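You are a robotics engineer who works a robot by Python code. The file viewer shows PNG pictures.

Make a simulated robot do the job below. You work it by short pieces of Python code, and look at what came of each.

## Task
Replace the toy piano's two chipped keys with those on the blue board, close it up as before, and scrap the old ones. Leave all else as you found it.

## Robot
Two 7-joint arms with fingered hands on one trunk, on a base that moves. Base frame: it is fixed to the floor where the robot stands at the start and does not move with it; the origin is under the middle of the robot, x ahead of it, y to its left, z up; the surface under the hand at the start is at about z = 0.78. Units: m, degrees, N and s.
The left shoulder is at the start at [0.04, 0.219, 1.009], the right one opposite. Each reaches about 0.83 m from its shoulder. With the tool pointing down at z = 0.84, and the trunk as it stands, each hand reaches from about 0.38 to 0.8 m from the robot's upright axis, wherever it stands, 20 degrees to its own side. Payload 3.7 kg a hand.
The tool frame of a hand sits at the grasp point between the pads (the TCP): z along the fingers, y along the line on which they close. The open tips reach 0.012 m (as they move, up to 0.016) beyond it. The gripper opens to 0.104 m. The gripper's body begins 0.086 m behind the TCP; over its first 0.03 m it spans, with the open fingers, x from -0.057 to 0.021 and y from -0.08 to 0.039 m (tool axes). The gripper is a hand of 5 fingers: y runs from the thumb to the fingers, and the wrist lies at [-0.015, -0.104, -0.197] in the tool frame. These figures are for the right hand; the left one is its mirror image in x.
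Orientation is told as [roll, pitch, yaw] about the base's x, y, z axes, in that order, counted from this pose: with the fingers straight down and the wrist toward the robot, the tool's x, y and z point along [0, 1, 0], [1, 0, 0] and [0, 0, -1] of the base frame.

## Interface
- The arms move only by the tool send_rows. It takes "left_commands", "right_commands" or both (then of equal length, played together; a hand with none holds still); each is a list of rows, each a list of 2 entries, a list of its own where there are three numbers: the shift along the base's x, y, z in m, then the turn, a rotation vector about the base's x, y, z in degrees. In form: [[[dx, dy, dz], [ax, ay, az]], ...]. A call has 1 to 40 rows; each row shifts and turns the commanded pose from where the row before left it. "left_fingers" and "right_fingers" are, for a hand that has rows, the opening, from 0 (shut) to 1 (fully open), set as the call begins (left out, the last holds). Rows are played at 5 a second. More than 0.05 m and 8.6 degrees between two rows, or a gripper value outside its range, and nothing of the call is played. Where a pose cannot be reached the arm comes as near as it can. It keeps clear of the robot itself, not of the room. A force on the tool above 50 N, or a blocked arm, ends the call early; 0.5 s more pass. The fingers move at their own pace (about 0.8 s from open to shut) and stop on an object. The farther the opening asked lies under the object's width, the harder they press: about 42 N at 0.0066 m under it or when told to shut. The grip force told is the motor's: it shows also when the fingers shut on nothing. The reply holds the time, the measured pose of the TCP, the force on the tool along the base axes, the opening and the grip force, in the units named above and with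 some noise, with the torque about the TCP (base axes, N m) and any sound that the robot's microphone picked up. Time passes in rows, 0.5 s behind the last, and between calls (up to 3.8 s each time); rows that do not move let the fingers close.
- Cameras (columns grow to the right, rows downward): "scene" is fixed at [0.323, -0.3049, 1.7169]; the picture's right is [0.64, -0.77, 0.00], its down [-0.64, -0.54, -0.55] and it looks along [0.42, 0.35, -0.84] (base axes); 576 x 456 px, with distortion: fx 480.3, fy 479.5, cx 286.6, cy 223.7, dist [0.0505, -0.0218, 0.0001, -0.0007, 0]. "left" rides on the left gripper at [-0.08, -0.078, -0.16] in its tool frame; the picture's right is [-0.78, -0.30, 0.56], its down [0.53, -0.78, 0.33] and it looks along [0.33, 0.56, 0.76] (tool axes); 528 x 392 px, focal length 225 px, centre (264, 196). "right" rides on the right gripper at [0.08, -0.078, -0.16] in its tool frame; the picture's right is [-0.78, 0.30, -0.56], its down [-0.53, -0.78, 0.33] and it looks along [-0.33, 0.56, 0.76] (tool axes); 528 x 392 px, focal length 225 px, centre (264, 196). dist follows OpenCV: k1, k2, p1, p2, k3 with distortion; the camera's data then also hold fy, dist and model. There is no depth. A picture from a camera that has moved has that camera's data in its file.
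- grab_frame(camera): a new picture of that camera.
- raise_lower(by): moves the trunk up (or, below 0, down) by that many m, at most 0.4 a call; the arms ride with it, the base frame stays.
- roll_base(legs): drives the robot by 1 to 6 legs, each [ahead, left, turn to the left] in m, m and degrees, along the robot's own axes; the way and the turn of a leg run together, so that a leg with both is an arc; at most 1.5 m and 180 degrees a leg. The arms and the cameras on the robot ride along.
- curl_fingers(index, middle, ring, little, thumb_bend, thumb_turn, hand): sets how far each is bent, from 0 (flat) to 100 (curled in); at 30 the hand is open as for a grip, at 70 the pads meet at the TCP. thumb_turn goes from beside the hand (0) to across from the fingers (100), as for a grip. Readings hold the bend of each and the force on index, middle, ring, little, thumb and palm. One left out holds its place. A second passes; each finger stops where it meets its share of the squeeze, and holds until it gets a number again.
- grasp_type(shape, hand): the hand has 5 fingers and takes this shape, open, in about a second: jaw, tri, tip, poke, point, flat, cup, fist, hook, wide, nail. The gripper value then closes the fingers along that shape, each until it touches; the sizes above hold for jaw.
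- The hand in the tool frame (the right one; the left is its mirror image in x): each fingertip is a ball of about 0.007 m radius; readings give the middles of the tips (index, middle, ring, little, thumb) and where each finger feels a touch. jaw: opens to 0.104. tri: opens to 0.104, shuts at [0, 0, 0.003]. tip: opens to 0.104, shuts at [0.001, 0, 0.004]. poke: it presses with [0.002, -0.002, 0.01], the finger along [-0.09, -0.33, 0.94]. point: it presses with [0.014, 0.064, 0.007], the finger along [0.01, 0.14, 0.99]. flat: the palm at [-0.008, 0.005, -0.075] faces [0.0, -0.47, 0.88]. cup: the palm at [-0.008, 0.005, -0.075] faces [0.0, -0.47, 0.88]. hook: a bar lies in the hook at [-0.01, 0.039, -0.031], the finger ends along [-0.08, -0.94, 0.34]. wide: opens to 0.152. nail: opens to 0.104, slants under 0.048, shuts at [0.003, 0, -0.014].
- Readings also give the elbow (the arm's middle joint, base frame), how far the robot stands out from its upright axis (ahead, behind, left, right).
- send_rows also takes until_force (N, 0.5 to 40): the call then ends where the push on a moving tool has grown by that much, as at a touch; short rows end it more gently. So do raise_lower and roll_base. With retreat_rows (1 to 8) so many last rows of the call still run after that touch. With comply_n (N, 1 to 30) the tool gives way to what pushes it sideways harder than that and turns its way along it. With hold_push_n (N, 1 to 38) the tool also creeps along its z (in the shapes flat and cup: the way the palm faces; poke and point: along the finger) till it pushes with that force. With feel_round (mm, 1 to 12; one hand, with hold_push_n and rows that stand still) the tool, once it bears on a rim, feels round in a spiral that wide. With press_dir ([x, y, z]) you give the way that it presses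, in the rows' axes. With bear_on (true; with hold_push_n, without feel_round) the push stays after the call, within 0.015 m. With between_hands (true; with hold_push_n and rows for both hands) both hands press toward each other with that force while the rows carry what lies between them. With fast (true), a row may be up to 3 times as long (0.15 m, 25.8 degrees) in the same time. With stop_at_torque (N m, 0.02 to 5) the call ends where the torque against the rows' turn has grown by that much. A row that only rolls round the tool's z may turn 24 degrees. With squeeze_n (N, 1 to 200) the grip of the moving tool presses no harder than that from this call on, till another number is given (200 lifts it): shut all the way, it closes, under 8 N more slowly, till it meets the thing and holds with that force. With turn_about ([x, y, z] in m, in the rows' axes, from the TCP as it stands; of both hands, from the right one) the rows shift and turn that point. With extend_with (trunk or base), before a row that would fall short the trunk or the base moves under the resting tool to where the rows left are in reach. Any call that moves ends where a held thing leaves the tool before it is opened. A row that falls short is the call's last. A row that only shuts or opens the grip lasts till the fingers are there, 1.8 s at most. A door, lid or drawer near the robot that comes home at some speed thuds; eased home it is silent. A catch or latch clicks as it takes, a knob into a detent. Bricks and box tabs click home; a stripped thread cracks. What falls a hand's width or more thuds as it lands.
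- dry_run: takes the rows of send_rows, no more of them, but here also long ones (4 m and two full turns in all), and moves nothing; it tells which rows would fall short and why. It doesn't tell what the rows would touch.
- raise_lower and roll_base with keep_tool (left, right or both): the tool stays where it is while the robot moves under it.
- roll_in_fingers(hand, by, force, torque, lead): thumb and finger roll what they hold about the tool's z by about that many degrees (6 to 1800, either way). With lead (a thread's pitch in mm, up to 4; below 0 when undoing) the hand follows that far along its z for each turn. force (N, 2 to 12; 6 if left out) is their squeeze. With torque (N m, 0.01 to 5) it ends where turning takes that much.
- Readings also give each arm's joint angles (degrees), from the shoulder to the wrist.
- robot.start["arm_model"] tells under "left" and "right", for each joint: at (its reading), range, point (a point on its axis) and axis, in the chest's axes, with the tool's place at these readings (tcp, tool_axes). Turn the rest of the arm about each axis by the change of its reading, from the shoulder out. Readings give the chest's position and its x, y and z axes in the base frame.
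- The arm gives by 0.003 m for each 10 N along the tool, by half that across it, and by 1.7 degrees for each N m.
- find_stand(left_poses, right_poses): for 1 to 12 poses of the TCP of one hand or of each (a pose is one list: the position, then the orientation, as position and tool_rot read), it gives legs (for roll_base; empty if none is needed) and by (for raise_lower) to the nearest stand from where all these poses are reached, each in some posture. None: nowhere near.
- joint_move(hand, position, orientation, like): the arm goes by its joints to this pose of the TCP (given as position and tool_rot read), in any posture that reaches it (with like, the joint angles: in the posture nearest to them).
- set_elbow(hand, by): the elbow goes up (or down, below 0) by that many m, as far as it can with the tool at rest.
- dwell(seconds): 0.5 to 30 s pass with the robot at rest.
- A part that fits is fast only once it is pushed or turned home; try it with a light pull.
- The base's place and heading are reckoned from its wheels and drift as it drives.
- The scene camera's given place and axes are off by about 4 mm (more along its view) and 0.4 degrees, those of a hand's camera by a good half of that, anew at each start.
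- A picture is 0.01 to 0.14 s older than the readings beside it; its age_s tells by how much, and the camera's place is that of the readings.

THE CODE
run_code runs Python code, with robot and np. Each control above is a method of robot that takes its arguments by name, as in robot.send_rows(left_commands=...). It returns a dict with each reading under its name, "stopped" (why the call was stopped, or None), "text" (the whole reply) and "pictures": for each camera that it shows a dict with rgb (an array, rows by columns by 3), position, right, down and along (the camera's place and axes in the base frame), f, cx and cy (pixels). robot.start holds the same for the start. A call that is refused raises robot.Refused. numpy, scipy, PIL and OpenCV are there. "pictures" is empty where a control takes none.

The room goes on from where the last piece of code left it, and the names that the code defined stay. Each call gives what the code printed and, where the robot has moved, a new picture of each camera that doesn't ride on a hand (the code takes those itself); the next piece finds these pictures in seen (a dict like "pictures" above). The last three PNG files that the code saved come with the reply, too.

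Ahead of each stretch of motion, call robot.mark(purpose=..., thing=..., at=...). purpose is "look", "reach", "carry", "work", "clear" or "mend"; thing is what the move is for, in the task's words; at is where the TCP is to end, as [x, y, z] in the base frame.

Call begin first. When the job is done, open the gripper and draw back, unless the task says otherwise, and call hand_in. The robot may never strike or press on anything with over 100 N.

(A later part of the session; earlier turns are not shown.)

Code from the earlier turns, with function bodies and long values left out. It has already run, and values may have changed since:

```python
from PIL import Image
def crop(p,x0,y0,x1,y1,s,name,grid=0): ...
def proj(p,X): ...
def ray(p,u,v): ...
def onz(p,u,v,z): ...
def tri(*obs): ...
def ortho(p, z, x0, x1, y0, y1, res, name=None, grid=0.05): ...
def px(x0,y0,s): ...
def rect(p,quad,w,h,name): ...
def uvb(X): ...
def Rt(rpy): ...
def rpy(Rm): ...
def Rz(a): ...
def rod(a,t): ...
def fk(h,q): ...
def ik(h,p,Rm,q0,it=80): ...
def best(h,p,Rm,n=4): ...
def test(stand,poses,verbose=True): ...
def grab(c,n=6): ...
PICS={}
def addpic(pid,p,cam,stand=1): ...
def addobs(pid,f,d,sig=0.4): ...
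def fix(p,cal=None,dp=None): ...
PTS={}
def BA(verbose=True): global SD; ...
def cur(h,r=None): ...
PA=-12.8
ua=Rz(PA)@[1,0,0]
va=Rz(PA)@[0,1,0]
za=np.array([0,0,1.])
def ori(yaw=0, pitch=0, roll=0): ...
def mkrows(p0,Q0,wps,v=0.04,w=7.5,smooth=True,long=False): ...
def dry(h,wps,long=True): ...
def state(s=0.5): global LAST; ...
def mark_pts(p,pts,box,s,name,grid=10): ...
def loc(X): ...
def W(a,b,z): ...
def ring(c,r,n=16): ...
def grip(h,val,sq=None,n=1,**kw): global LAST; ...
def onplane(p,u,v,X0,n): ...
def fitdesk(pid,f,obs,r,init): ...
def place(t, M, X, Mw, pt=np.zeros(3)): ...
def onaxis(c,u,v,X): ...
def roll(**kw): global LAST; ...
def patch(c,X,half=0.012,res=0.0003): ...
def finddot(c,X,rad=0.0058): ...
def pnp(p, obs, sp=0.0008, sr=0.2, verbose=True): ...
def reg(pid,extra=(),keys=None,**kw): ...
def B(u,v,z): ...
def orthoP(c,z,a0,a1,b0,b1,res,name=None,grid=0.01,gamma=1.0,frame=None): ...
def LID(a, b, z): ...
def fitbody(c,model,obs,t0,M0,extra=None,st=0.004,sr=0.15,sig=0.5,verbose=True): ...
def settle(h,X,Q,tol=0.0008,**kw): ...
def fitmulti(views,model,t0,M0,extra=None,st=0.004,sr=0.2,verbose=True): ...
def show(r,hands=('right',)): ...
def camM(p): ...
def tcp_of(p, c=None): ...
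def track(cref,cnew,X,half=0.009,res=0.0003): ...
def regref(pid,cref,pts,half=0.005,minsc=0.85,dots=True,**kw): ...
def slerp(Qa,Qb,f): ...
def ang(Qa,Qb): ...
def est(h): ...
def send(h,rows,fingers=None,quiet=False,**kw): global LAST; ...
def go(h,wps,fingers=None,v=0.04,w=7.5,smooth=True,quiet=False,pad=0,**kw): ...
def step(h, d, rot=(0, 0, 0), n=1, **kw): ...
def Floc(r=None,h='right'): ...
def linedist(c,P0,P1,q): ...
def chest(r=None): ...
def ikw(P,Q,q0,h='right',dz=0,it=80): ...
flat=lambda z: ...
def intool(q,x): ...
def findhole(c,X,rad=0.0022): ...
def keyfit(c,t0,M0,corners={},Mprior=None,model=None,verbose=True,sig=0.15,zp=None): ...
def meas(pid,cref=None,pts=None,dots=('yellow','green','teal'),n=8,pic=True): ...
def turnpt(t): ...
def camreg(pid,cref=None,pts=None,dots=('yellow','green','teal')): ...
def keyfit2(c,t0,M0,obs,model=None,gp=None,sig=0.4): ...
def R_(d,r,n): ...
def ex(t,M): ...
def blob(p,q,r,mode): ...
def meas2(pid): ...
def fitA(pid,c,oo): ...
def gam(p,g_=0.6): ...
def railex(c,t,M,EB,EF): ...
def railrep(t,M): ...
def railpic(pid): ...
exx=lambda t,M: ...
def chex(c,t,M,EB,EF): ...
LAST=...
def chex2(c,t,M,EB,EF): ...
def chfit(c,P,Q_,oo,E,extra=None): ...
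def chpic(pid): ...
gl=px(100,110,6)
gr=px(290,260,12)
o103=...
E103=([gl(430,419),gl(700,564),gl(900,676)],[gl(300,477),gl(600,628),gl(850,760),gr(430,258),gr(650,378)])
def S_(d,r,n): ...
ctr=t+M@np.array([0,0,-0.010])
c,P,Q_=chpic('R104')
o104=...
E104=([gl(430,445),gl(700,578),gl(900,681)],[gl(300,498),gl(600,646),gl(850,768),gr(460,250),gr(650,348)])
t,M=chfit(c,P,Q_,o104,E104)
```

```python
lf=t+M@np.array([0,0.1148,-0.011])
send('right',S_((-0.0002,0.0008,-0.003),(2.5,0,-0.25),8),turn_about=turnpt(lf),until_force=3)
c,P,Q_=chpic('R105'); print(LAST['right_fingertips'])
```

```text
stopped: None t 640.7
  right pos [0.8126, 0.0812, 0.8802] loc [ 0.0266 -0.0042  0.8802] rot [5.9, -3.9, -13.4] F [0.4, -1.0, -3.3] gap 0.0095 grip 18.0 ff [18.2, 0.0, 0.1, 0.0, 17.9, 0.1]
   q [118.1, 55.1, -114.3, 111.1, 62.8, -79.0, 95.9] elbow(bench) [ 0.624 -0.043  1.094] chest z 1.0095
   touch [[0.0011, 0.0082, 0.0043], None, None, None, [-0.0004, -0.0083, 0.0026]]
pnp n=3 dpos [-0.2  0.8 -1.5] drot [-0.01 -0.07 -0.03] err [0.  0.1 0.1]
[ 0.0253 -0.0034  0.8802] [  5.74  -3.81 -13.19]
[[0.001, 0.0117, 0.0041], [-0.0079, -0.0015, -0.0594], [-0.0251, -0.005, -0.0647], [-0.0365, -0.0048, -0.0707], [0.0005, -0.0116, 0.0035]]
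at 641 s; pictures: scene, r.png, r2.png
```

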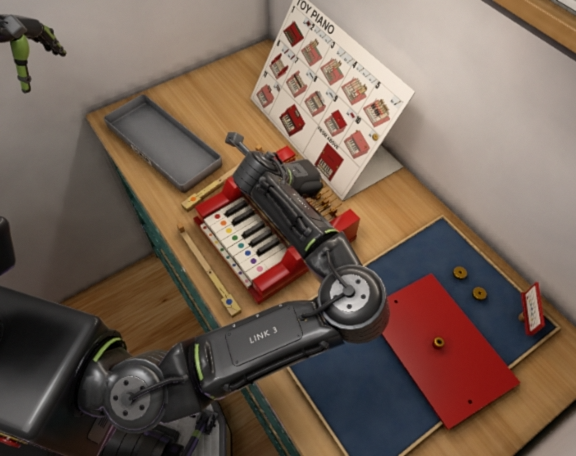

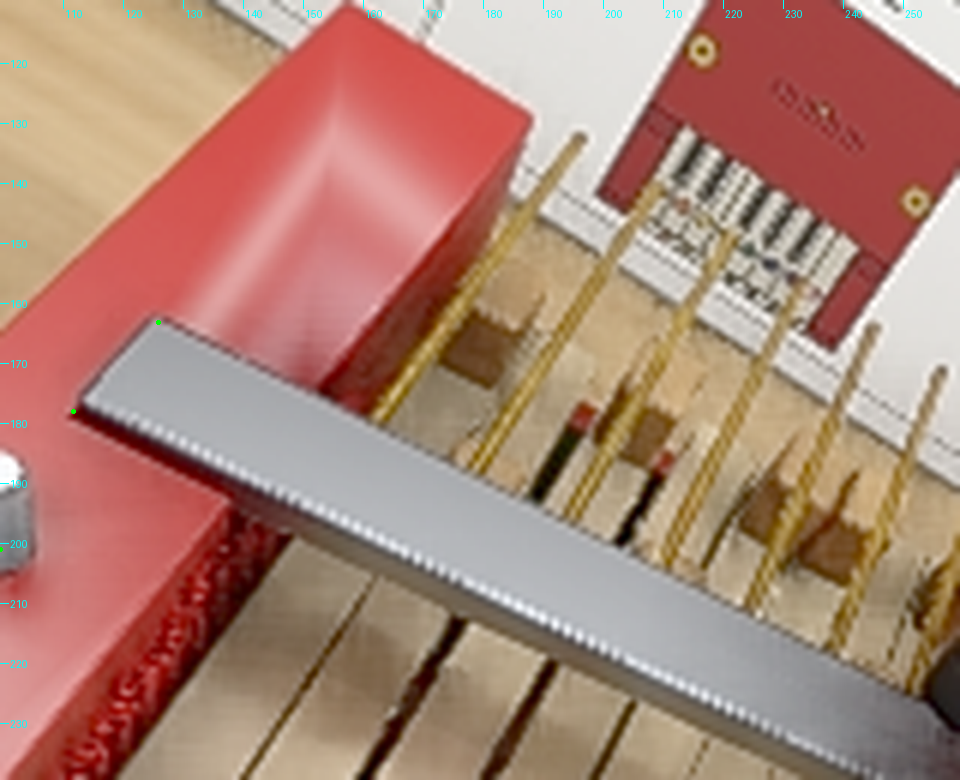

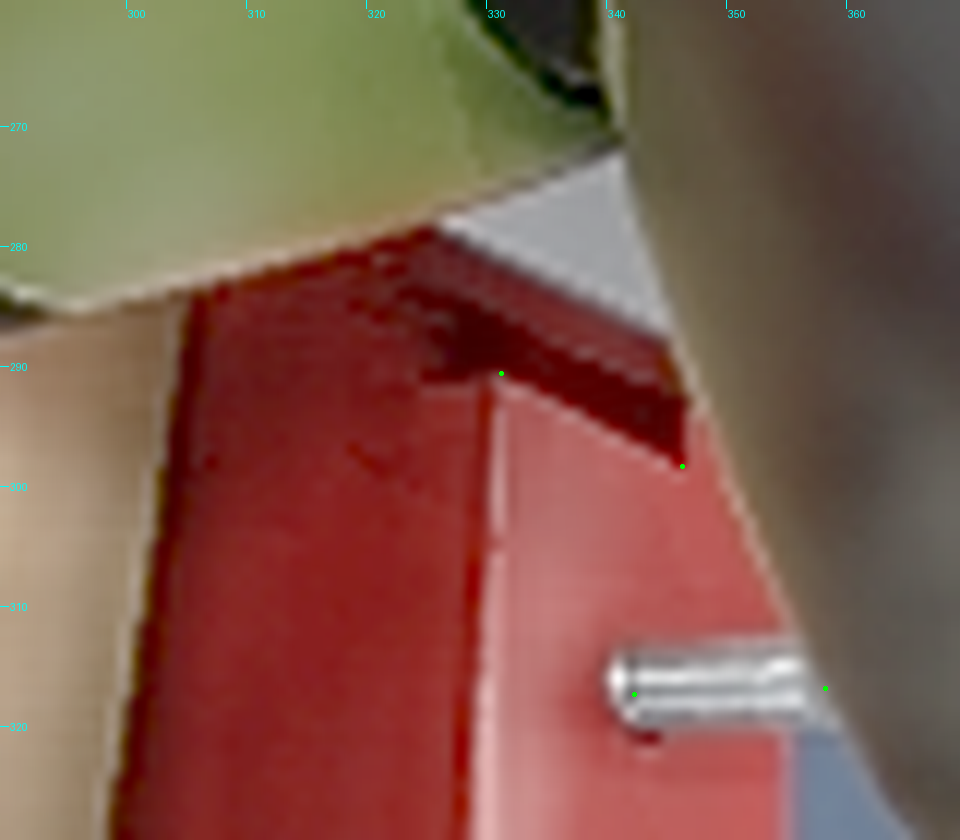

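```python
o105={'BL':gl(158,317),'FL':gl(77,400),'t0':gl(585,131),'t1':gl(664,183),'t2':gl(737,230),'t3':gl(808,277),'t4':gl(876,324),'t5':gl(943,366)}
E105=([gl(430,451),gl(700,580),gl(900,682)],[gl(300,508),gl(600,651),gl(850,771),gr(470,244),gr(650,335)])
t,M=chfit(c,P,Q_,o105,E105)
print('slot R',loc(onz(c,*gr(683,468),0.8675)).round(4),loc(onz(c,*gr(494,380),0.8675)).round(4),'slot L',loc(onz(c,*gl(70,414),0.8675)).round(4),loc(onz(c,*gl(228,503),0.8675)).round(4))
```

```text
res/sig [ 0.2 -0.7  1.2  0.6 -0.6  0.6 -2.   0.1 -1.   0.5 -0.4 -0.6  0.7 -1.3  1.  -0.1  0.2 -0.1 -0.  -1.3  0.9  0.2  1.4 -0.8  1.   1.6 -0.6 -0.3  0.1
 -0.4 -0.5 -1.  -0.3] 
 origin [0.0267 0.0004 0.8784] rot [-2.23 -0.46  0.83] sd [0.3 0.6 0.5] [0.8 0.3 0.4]
 left foot [0.0252 0.1146 0.8619] right foot [ 0.0284 -0.1148  0.8708]
slot R [ 0.0189 -0.1167  0.8675] [ 0.0182 -0.0958  0.8675] slot L [0.0185 0.1168 0.8675] [0.0176 0.0967 0.8675]
at 641 s; pictures: none, as the robot has not moved
```

```python
lf=t+M@np.array([0,0.1148,-0.011])
send('right',S_((0,0.0003,0),(0,0,-0.4),2)+S_((0,0,-0.003),(1.6,0,0),6),turn_about=turnpt(lf),until_force=3)
print(Floc())
c,P,Q_=chpic('R106'); print(LAST['right_fingertips'])
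```

```text
stopped: None t 642.7
  right pos [0.8125, 0.0807, 0.8722] loc [ 0.0266 -0.0047  0.8722] rot [7.6, -3.9, -13.7] F [-0.2, -0.1, -3.8] gap 0.0094 grip 18.1 ff [16.9, 0.0, 0.1, 0.1, 16.8, 0.1]
   q [117.0, 56.4, -114.3, 112.2, 61.2, -77.6, 97.7] elbow(bench) [ 0.617 -0.046  1.089] chest z 1.0095
   touch [[0.0009, 0.0074, 0.0037], None, None, None, [0.0001, -0.0087, 0.0032]]
[-0.17 -0.14 -3.8 ]
pnp n=4 dpos [ 0.4 -0.9 -1.9] drot [0.01 0.08 0.04] err [0.1 0.1 0.1 0. ]
[ 0.0244 -0.004   0.8724] [  7.49  -3.98 -13.67]
[[0.001, 0.0117, 0.0041], [-0.0079, -0.0015, -0.0594], [-0.0251, -0.005, -0.0647], [-0.0365, -0.0048, -0.0707], [0.0006, -0.0129, 0.0026]]
at 643 s; pictures: scene, r.png, r2.png
```

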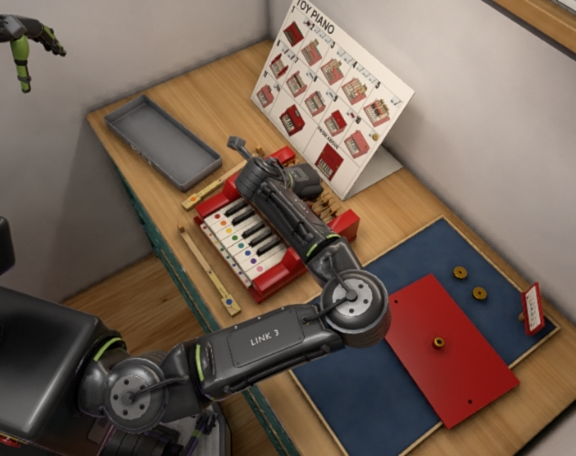

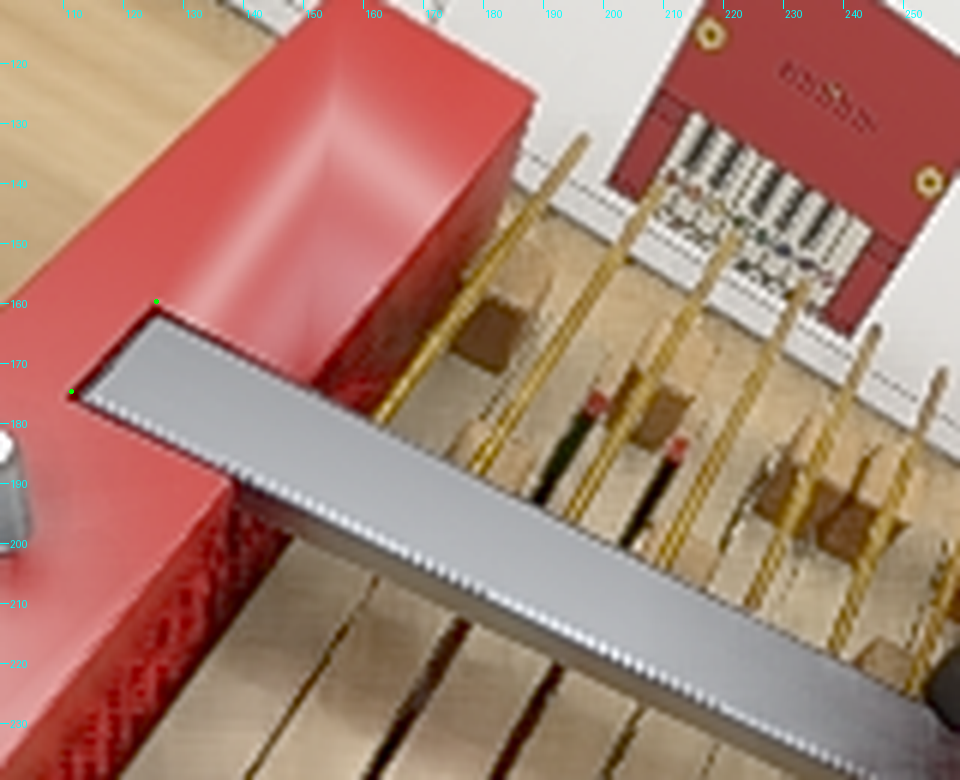

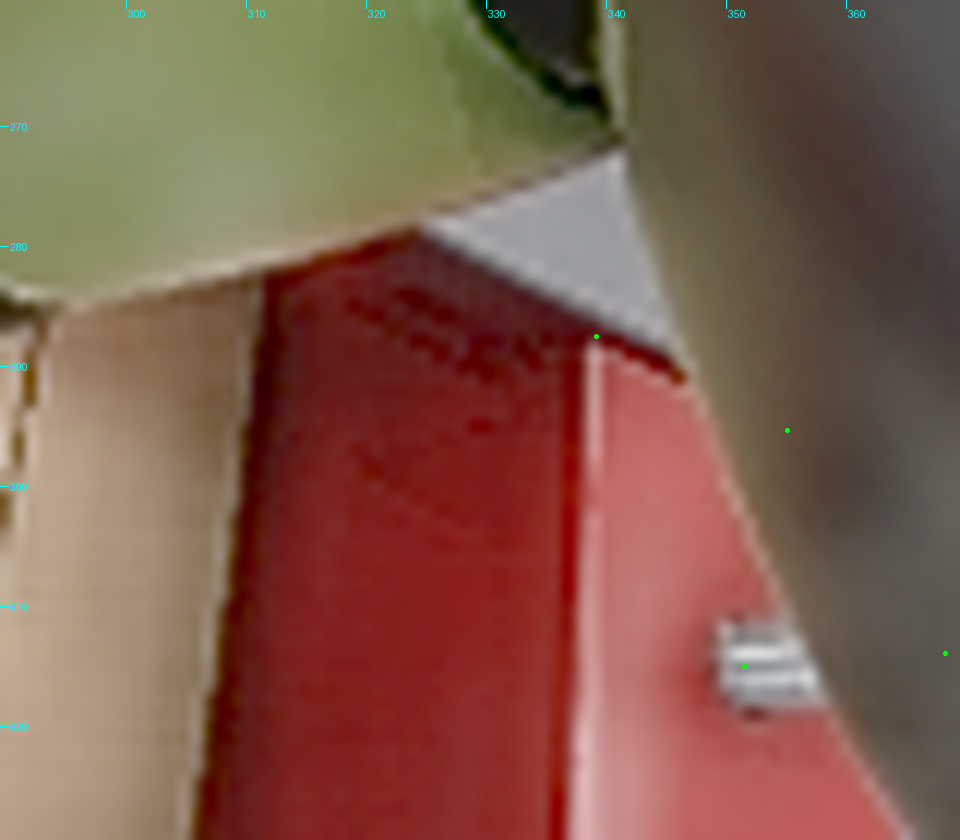

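```python
send('right',R_((0,0,-0.005),(0,0,0),5),until_force=2.5)
r=state(0.5); print(Floc())
c,P,Q_=chpic('R107')
```

```text
stopped: stopped in row 5 (right hand): the force on the tool changed by as much as was asked; the commanded pose now lies on the row's line, as far along as the tool got t 644.4
  right pos [0.8113, 0.0815, 0.87] loc [ 0.0252 -0.0042  0.87  ] rot [7.6, -3.9, -13.7] F [0.5, -0.5, -2.2] gap 0.0094 grip 18.1 ff [17.7, 0.1, 0.1, 0.0, 16.5, 0.0]
   q [116.7, 56.4, -114.3, 112.4, 60.9, -77.6, 97.9] elbow(bench) [ 0.624 -0.047  1.087] chest z 1.0095
   touch [[0.0004, 0.0074, 0.004], None, None, None, [0.0011, -0.008, 0.0026]]
[ 0.42 -0.43 -1.62]
pnp n=4 dpos [-0.4  0.3 -0.9] drot [-0.04  0.02  0.08] err [0.1 0.1 0.1 0.1]
[ 0.0236 -0.0041  0.8699] [  7.58  -3.86 -13.7 ]
at 645 s; pictures: scene, r.png, r2.png
```

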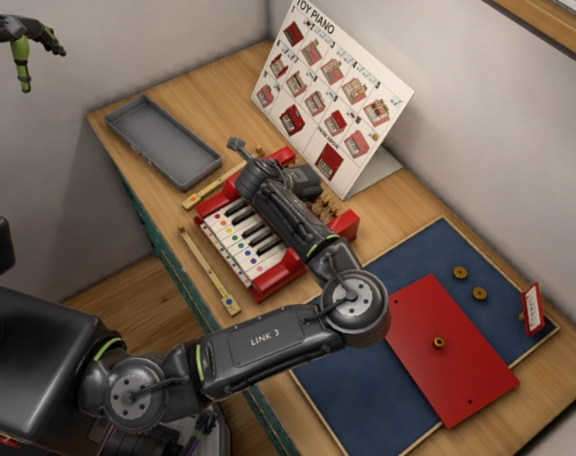

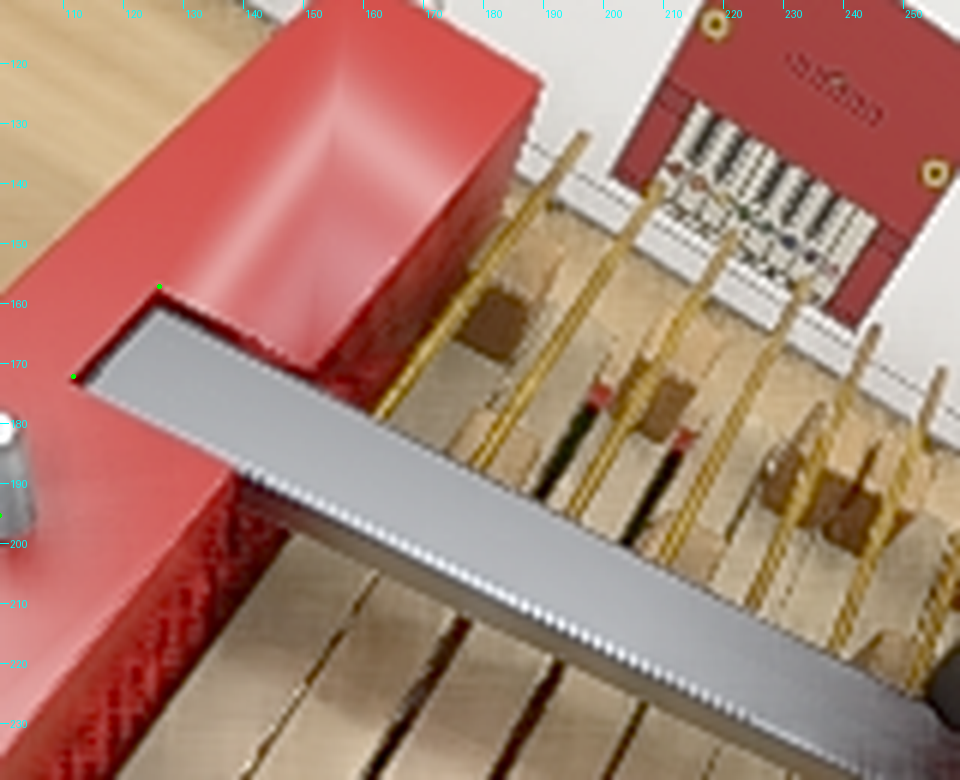

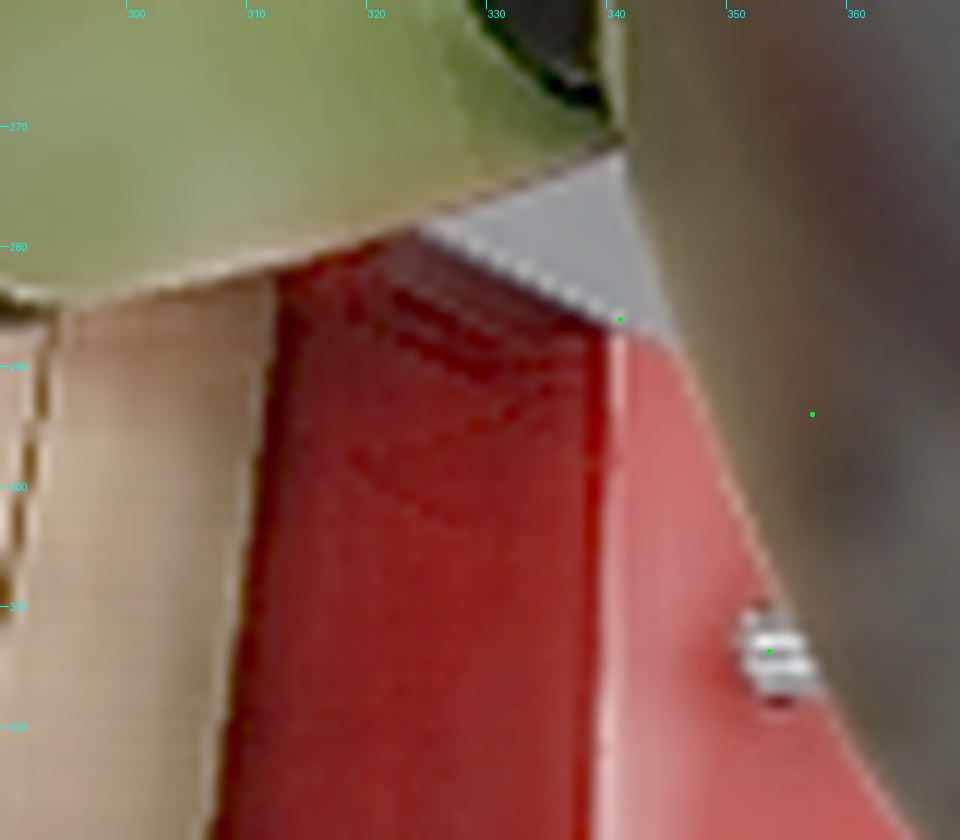

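```python
pt,Qt=cur('right')
robot.mark(purpose='clear',thing='chime bar',at=list(pt+[0,0,0.06]))
grip('right',0.22,n=2)
send('right',R_((0,-0.0008,0.008),(0,0,0),3),until_force=3,quiet=True); print(Floc(),LAST['right_finger forces'])
go('right',[(W(0.015,-0.03,0.935),ori(-2,0),0.025)])
pr=grab('right',8); addpic('R108',pr,'right'); ps=grab('scene',10); addpic('S108',ps,'scene')
crop(gam(pr,0.8),0,0,528,392,2,'r.png')
crop(gam(ps,0.8),355,260,530,435,5.5,'s.png',grid=10)
```

```text
stopped: None t 646.4
  right pos [0.8114, 0.0813, 0.87] loc [ 0.0254 -0.0043  0.87  ] rot [7.6, -3.9, -13.7] F [0.1, 0.43, -0.17] gap 0.0263 grip 0.0 ff [1.4, 0.1, 0.0, 0.1, 0.1, 0.0]
   q [116.6, 56.5, -114.3, 112.4, 60.8, -77.6, 97.9] elbow(bench) [ 0.624 -0.047  1.087] chest z 1.0095
   touch [[-0.0051, 0.0228, 0.0071], None, None, None, None]
   tips [[-0.0004, 0.0199, 0.0045], [-0.0085, -0.0044, -0.0494], [-0.0253, -0.0074, -0.0552], [-0.0377, -0.0067, -0.0636], [0.0004, -0.0196, 0.0036]]
[-0.33  0.54  0.  ] [0.0, 0.1, 0.0, 0.0, 0.1, 0.0]
stopped: None t 648.7
  right pos [0.7986, 0.059, 0.9348] loc [ 0.0178 -0.0289  0.9348] rot [0.3, 0.1, -14.5] F [0.8, -0.1, -0.1] gap 0.0237 grip 0.0 ff [0.0, 0.1, 0.0, 0.0, 0.0, 0.0]
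   q [123.8, 54.8, -109.8, 107.3, 73.6, -89.7, 85.9] elbow(bench) [ 0.616 -0.047  1.115] chest z 1.0095
at 649 s; pictures: scene, r.png, s.png
```

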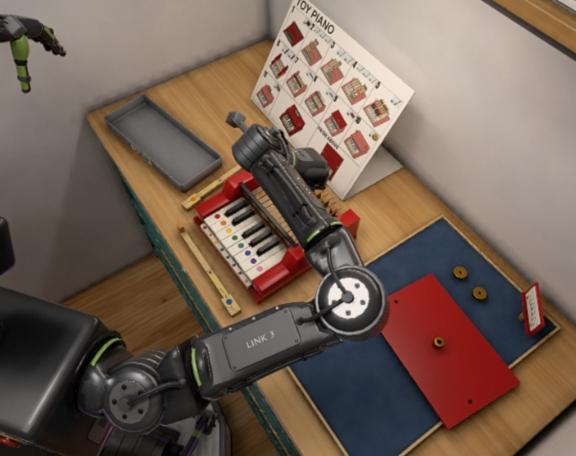

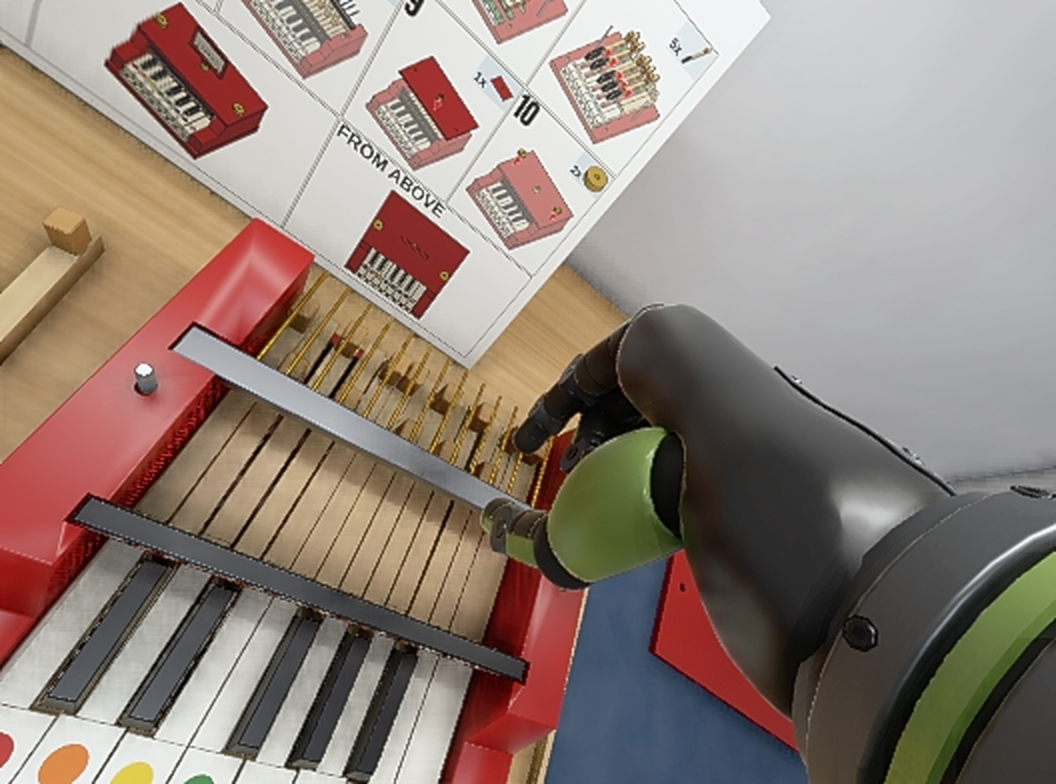

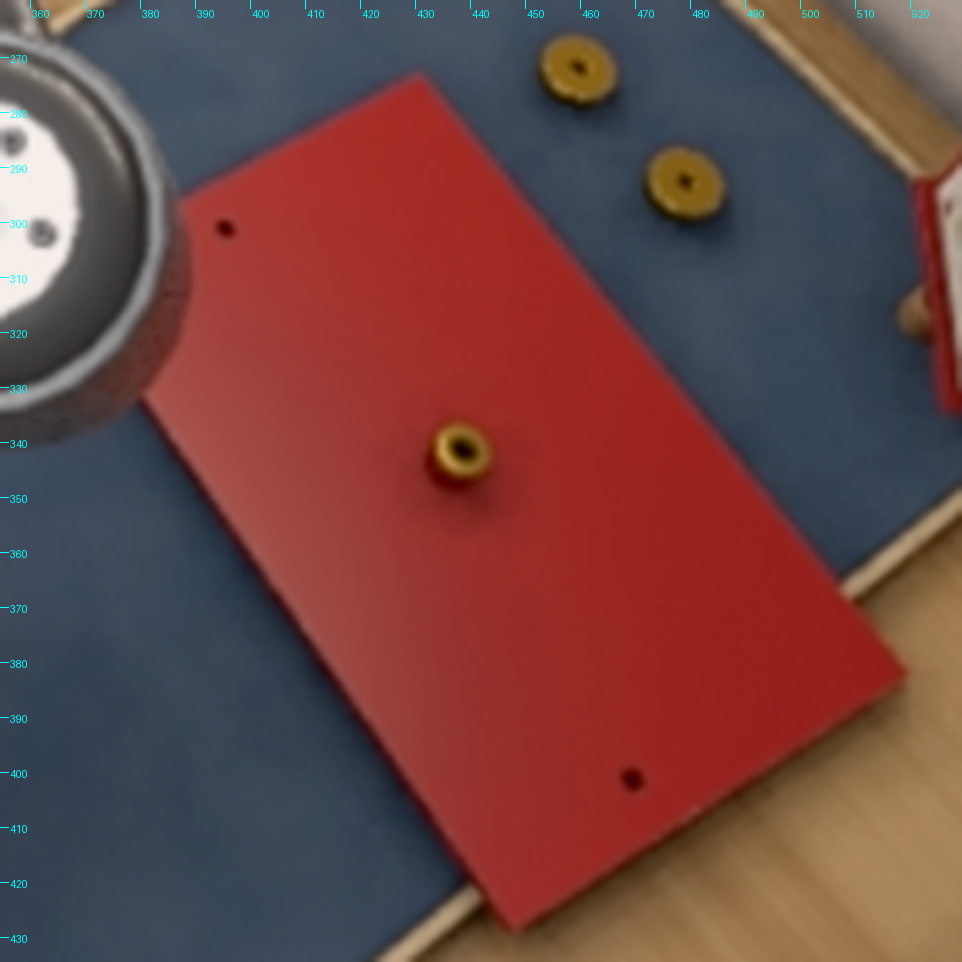

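```python
LM={k:loc(PTS['lid'+k])-[0,0,0.875] for k in ('FL','FR','BL','BR')}
LM.update(hL=np.array([0,0.1124,0]),hR=np.array([0,-0.1124,0]),post=loc(PTS['post'])-[0,0,0.875]); print({k:v.round(4) for k,v in LM.items()})
gs=px(355,260,5.5); cS=fix(PICS['S108'])
oS={'hL':gs(225,229),'hR':gs(632,779),'post':gs(463,450),'BL':gs(421,71),'BR':gs(909,675),'FR':gs(513,934)}
tL,ML=fitmulti([(cS,oS,0.3)],LM,np.array([0.744,-0.318,0.798]),Rz(PA-8),extra=lambda t,M:np.r_[M[2,:2]/0.01,(t[2]-0.798)/0.001],st=0.01,sr=0.2)
yL=np.degrees(np.arctan2(ML[1,0],ML[0,0]))-PA; Pp_=tL+ML@LM['post']; print(tL,yL,Pp_)
Gl=Pp_-0.001*ML[:,0]+0.0005*ML[:,1]*0; Gl[2]=0.8148; Ql=ori(yL,0)
robot.mark(purpose='reach',thing='lid',at=list(Gl))
LAST=robot.grasp_type(shape='tri',hand='right')
go('right',[(Gl+[0,0.06,0.11],Ql),(Gl+[0,0,0.055],Ql,0.03),(Gl+[0,0,0.026],Ql,0.015)],fingers=0.34,pad=1)
pr=grab('right',8); addpic('R109',pr,'right'); cr=fix(PICS['R109'])
mark_pts(gam(cr,0.7),[tL+ML@LM[k] for k in LM],(60,100,400,392),3,'r.png',grid=20)
```

```text
{'FL': array([-0.0639,  0.1296, -0.0001]), 'FR': array([-0.0637, -0.1297, -0.0001]), 'BL': array([ 0.1046,  0.1293, -0.0001]), 'BR': array([ 0.1043, -0.1296, -0.    ]), 'hL': array([0.    , 0.1124, 0.    ]), 'hR': array([ 0.    , -0.1124,  0.    ]), 'post': array([0.0152, 0.0002, 0.018 ])}
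res/sig [ 0.1 -0.5 -0.1  1.9 -0.   0.2 -0.2  0.3 -0.4 -0.1  0.6 -1.5 -0.1  0.   0.  -0.  -0.1  0.   1.2 -0.2  0.3] 
 origin [ 0.0473 -0.4084  0.7983] rot [-0.1  -0.67 -7.86] sd [0.5 0.2 0.9] [0.4 0.4 0.1]
[ 0.7433 -0.3176  0.7983] -7.856045282338123 [ 0.7574 -0.3226  0.8164]
stopped: None t 653.6
  right pos [0.7563, -0.3211, 0.8387] loc [ 0.0608 -0.409   0.8387] rot [0.0, 0.2, -20.5] F [0.5, 0.7, -0.5] gap 0.0369 grip 0.1 ff [0.0, 0.0, 0.1, 0.0, 0.1, 0.1]
   q [134.2, 112.5, -112.2, 102.2, 58.5, -80.5, 31.3] elbow(bench) [ 0.456 -0.233  0.93 ] chest z 1.0095
at 654 s; pictures: scene, r.png
```

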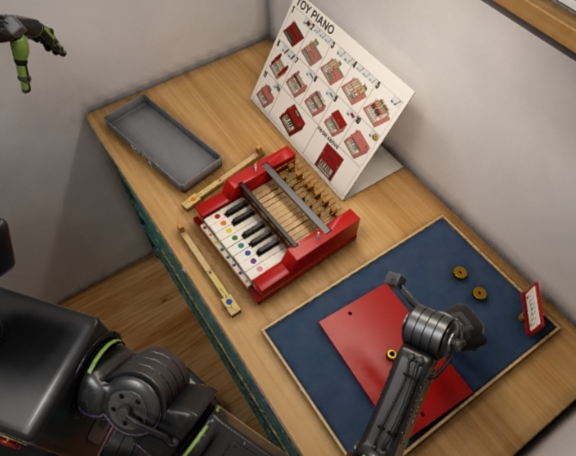

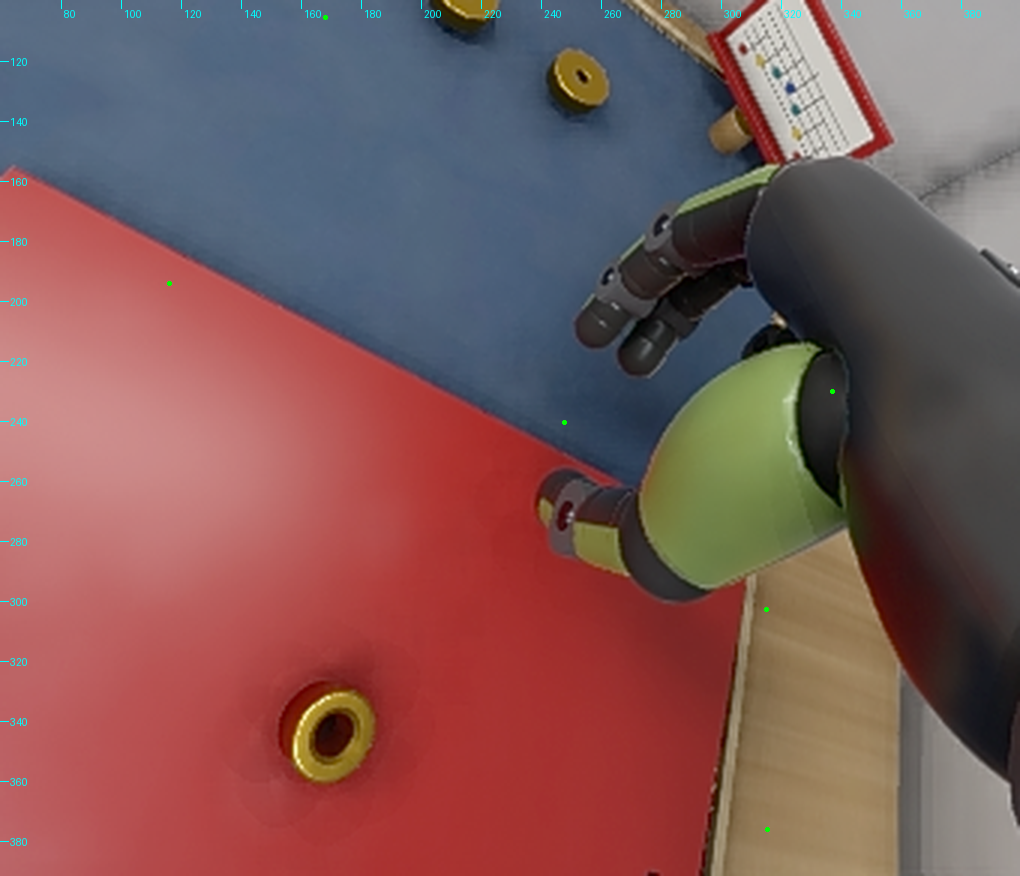

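```python
print(LAST['text'])
ps=grab('scene',10); addpic('S109',ps,'scene')
a_=Image.fromarray(PICS['S108']['rgb']).crop((250,200,576,456)).resize((652,512),Image.LANCZOS); b_=Image.fromarray(ps['rgb']).crop((250,200,576,456)).resize((652,512),Image.LANCZOS)
S=Image.new('RGB',(1304,512)); S.paste(a_,(0,0)); S.paste(b_,(652,0)); S.save('m.png')
crop(gam(PICS['R109'],0.8),0,0,528,392,2,'r.png')
crop(ps,170,135,370,315,5,'s.png')
```

```text
clock: 653.6
left_position: [0.6164, 0.5882, 1.057]
left_tool_rot: [-0.1, 0.1, 22.5]
left_contact_force: [1.0, 1.4, 0.3]
left_torque: [0.02, 0.02, 0.03]
left_finger_gap: 0.1037
left_gripper_force: 0.1
left_shape: jaw
left_bend: [30.0, 30.0, 30.0, 30.0, 30.0, 97.0]
left_finger forces: [0.1, 0.1, 0.0, 0.0, 0.0, 0.0]
left_fingertips: [[-0.0062, 0.0579, 0.0027], [0.0107, 0.0587, 0.0045], [0.0278, 0.06, 0.0], [0.0429, 0.0572, -0.0187], [0.0, -0.0586, 0.0018]]
left_joint angles: [100.3, 42.8, -57.0, 87.0, 69.6, -102.4, 36.4]
left_elbow: [0.3048, 0.6452, 1.0647]
right_position: [0.7563, -0.3211, 0.8387]
right_tool_rot: [0.0, 0.2, -20.5]
right_contact_force: [0.5, 0.7, -0.5]
right_torque: [-0.01, -0.02, -0.03]
right_finger_gap: 0.0369
right_gripper_force: 0.1
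right_shape: tri
right_bend: [56.0, 56.0, 95.0, 96.0, 55.0, 100.0]
right_finger forces: [0.0, 0.0, 0.1, 0.0, 0.1, 0.1]
right_fingertips: [[0.0089, 0.0249, 0.0035], [-0.0086, 0.0252, 0.0042], [-0.0253, -0.0074, -0.0552], [-0.0364, -0.0077, -0.0612], [0.0005, -0.0268, 0.0025]]
right_joint angles: [134.2, 112.5, -112.2, 102.2, 58.5, -80.5, 31.3]
right_elbow: [0.38, -0.3433, 0.93]
right joints allow a turn about the tool's z of: [140.0, -130.0]
trunk travel left (down, up): [-0.247, 0.225]
robot x, y, heading: [0.2124, 0.1512, 22.7]
stands out: [0.619, 0.42, 0.499, 0.705]
chest position: [0.2124, 0.148, 1.0095]
chest axes: [[0.9239, 0.3827, -0.0004], [-0.3827, 0.9239, 0.0012], [0.0008, -0.001, 1.0]]
at 654 s; pictures: m.png, r.png, s.png
```

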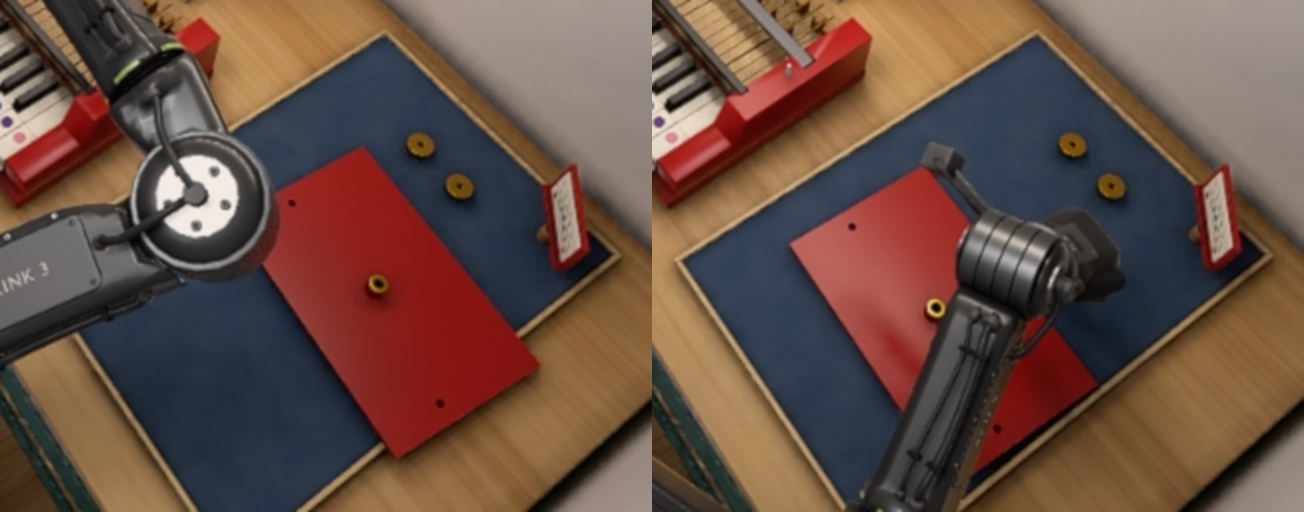

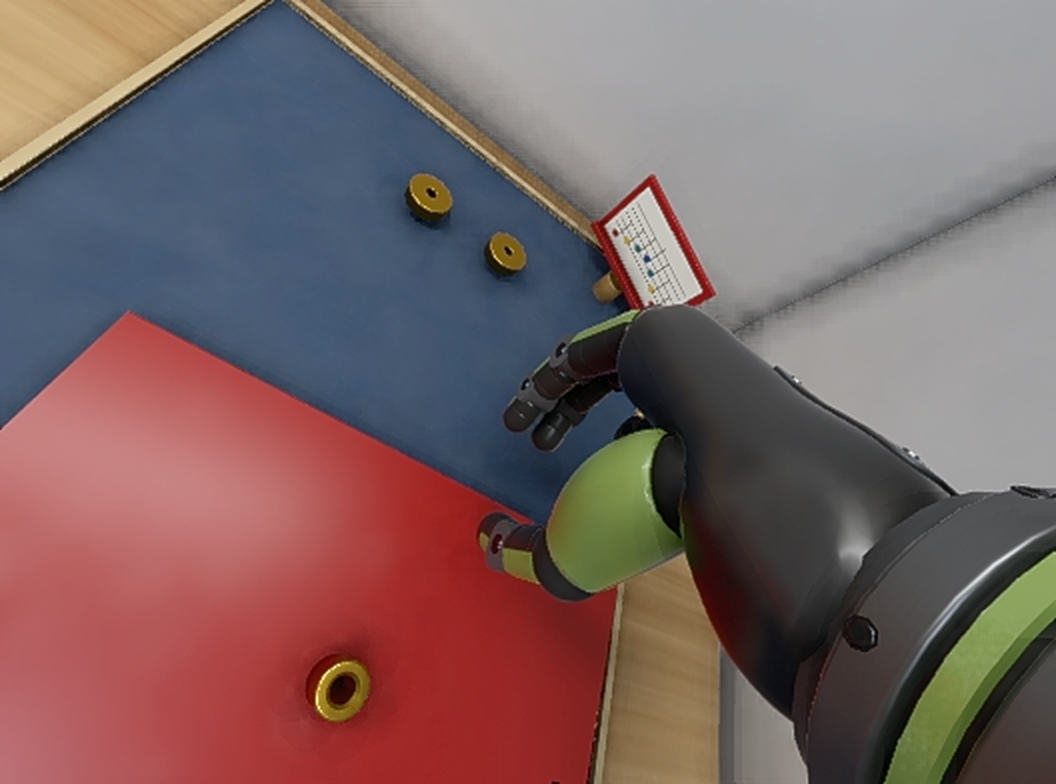

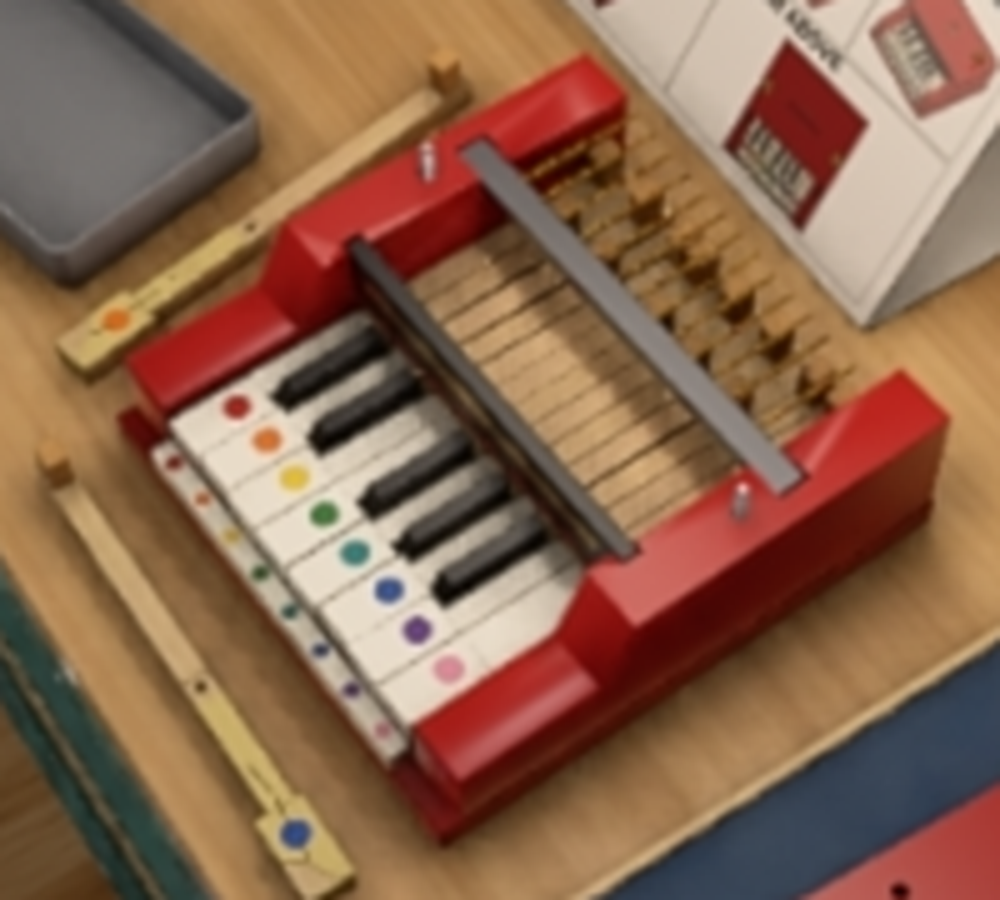

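```python
cp,CR=chest()
q=np.array(LAST['right_joint angles'])
for q2 in range(40,141,10):
    qq=q.copy(); qq[1]=q2; _,_,pts,axs=fk('right',qq); print(q2,'angle ax1-ax3 %.1f'%np.degrees(np.arccos(abs(axs[0]@axs[2]))),'elb',uvb(CR@pts[3]+cp))
print('axis1',uvb(CR@axs[0]),'shoulder',uvb(CR@pts[1]+cp), np.linalg.norm(pts[3]-pts[1]))
qa_=np.array([123.8,54.8,-109.8,107.3,73.6,-89.7,85.9])
for f in np.linspace(0,1,9):
    qq=qa_+f*(q-qa_); t_,Q_,pts,_=fk('right',qq); print(round(f,2),'tcp',uvb(CR@t_+cp),'elb',uvb(CR@pts[3]+cp))
```

```text
40 angle ax1-ax3 50.0 elb [0.595 0.011 1.182]
50 angle ax1-ax3 40.0 elb [ 0.6   -0.038  1.156]
60 angle ax1-ax3 30.0 elb [ 0.596 -0.084  1.126]
70 angle ax1-ax3 20.0 elb [ 0.584 -0.126  1.092]
80 angle ax1-ax3 10.0 elb [ 0.565 -0.163  1.055]
90 angle ax1-ax3 0.0 elb [ 0.539 -0.193  1.017]
100 angle ax1-ax3 10.0 elb [ 0.506 -0.216  0.978]
110 angle ax1-ax3 20.0 elb [ 0.468 -0.231  0.94 ]
120 angle ax1-ax3 30.0 elb [ 0.427 -0.237  0.904]
130 angle ax1-ax3 40.0 elb [ 0.382 -0.234  0.872]
140 angle ax1-ax3 50.0 elb [ 0.336 -0.223  0.843]
axis1 [ 0.609 -0.793 -0.002] shoulder [0.331 0.047 1.01 ] 0.3178087950028274
0.0 tcp [0.753 0.261 0.938] elb [ 0.616 -0.048  1.114]
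0.12 tcp [0.78  0.218 0.942] elb [ 0.606 -0.084  1.099]
0.25 tcp [0.802 0.171 0.942] elb [ 0.594 -0.117  1.081]
0.38 tcp [0.819 0.123 0.938] elb [ 0.577 -0.147  1.06 ]
0.5 tcp [0.83  0.073 0.928] elb [ 0.558 -0.173  1.038]
0.62 tcp [0.835 0.023 0.914] elb [ 0.536 -0.195  1.013]
0.75 tcp [ 0.833 -0.026  0.894] elb [ 0.512 -0.213  0.986]
0.88 tcp [ 0.826 -0.073  0.869] elb [ 0.486 -0.226  0.959]
1.0 tcp [ 0.813 -0.116  0.84 ] elb [ 0.458 -0.233  0.931]
at 654 s; pictures: none, as the robot has not moved
```

```python
crop(gam(ps,0.8),305,270,485,445,5.5,'s.png',grid=10)
cr=fix(PICS['R109']); g3=px(60,100,3)
print('post',onz(cr,*g3(333,735),0.8150),'BL',onz(cr,*g3(13,165),0.797))
```

```text
post [ 0.6803 -0.267   0.815 ] BL [ 0.8056 -0.1736  0.797 ]
at 654 s; pictures: s.png
```

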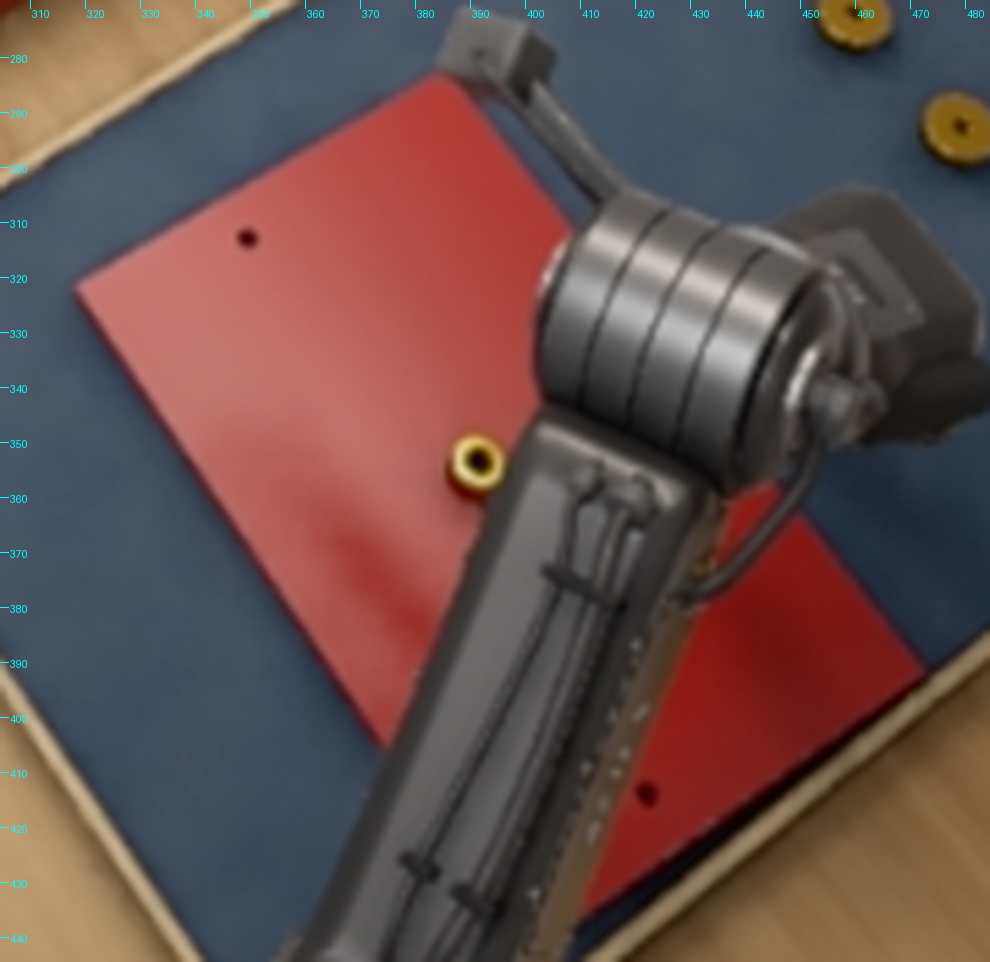

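```python
gs=px(305,270,5.5); cS=fix(PICS['S109'])
oS={'hL':gs(247,238),'hR':gs(647,795),'post':gs(478,460),'FL':gs(73,287),'BR':gs(930,675)}
oH={'post':g3(333,735),'BL':g3(13,165)}
tL,ML=fitmulti([(cS,oS,0.3),(cr,oH,0.7)],LM,np.array([0.666,-0.262,0.797]),Rz(PA-8),extra=lambda t,M:np.r_[M[2,:2]/0.01,(t[2]-0.7975)/0.001],st=0.01,sr=0.2)
yL=np.degrees(np.arctan2(ML[1,0],ML[0,0]))-PA; Pp_=tL+ML@LM['post']; print(tL,yL,Pp_)
Gl=Pp_-0.001*ML[:,0]; Gl[2]=0.8145; Ql=ori(yL,0)
pt,Qt=cur('right')
wps=[(pt+[-0.015,0.01,0.012],Ql,0.02),(Gl+[0.008,-0.006,0.036],Ql,0.025),(Gl+[0,0,0.024],Ql,0.012)]
o=dry('right',wps+[(Gl,Ql)])
robot.mark(purpose='mend',thing='lid',at=list(Gl))
go('right',wps,pad=1)
pr=grab('right',8); addpic('R110',pr,'right'); cr=fix(PICS['R110'])
mark_pts(gam(cr,0.7),[tL+ML@LM[k] for k in LM],(60,100,400,392),3,'r.png',grid=20)
mark_pts(gam(cr,0.7),[tL+ML@LM['post']],(210,195,300,285),10,'r2.png',grid=10)
```

```text
res/sig [ 0.7  0.7  0.4 -0.2  0.5  0.1  2.8 -0.6 -3.2 -1.1  0.2  1.3 -0.2  0.2 -0.1 -0.1  0.  -0.1 -0.   0.2  0.6 -1.  -0.4] 
 origin [-0.0408 -0.3722  0.7971] rot [-0.55 -0.36 -5.79] sd [0.3 0.2 0.7] [0.4 0.4 0.1]
[ 0.6654 -0.2627  0.7971] -5.791921141046451 [ 0.6797 -0.2672  0.8151]
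every row is in reach
right fingertips at the last pose, as now bent (base frame): [[0.705, -0.267, 0.813], [0.699, -0.284, 0.813], [0.664, -0.289, 0.871], [0.659, -0.299, 0.877], [0.654, -0.259, 0.813]]
stopped: None t 655.3
  right pos [0.6766, -0.2674, 0.8384] loc [-0.0288 -0.3742  0.8384] rot [0.2, 0.1, -18.8] F [0.5, -0.3, -0.4] gap 0.0369 grip 0.0 ff [0.1, 0.0, 0.1, 0.0, 0.1, 0.0]
   q [133.7, 124.1, -107.1, 124.2, 57.3, -90.6, 36.1] elbow(bench) [ 0.406 -0.238  0.896] chest z 1.0108
at 655 s; pictures: scene, r.png, r2.png
```

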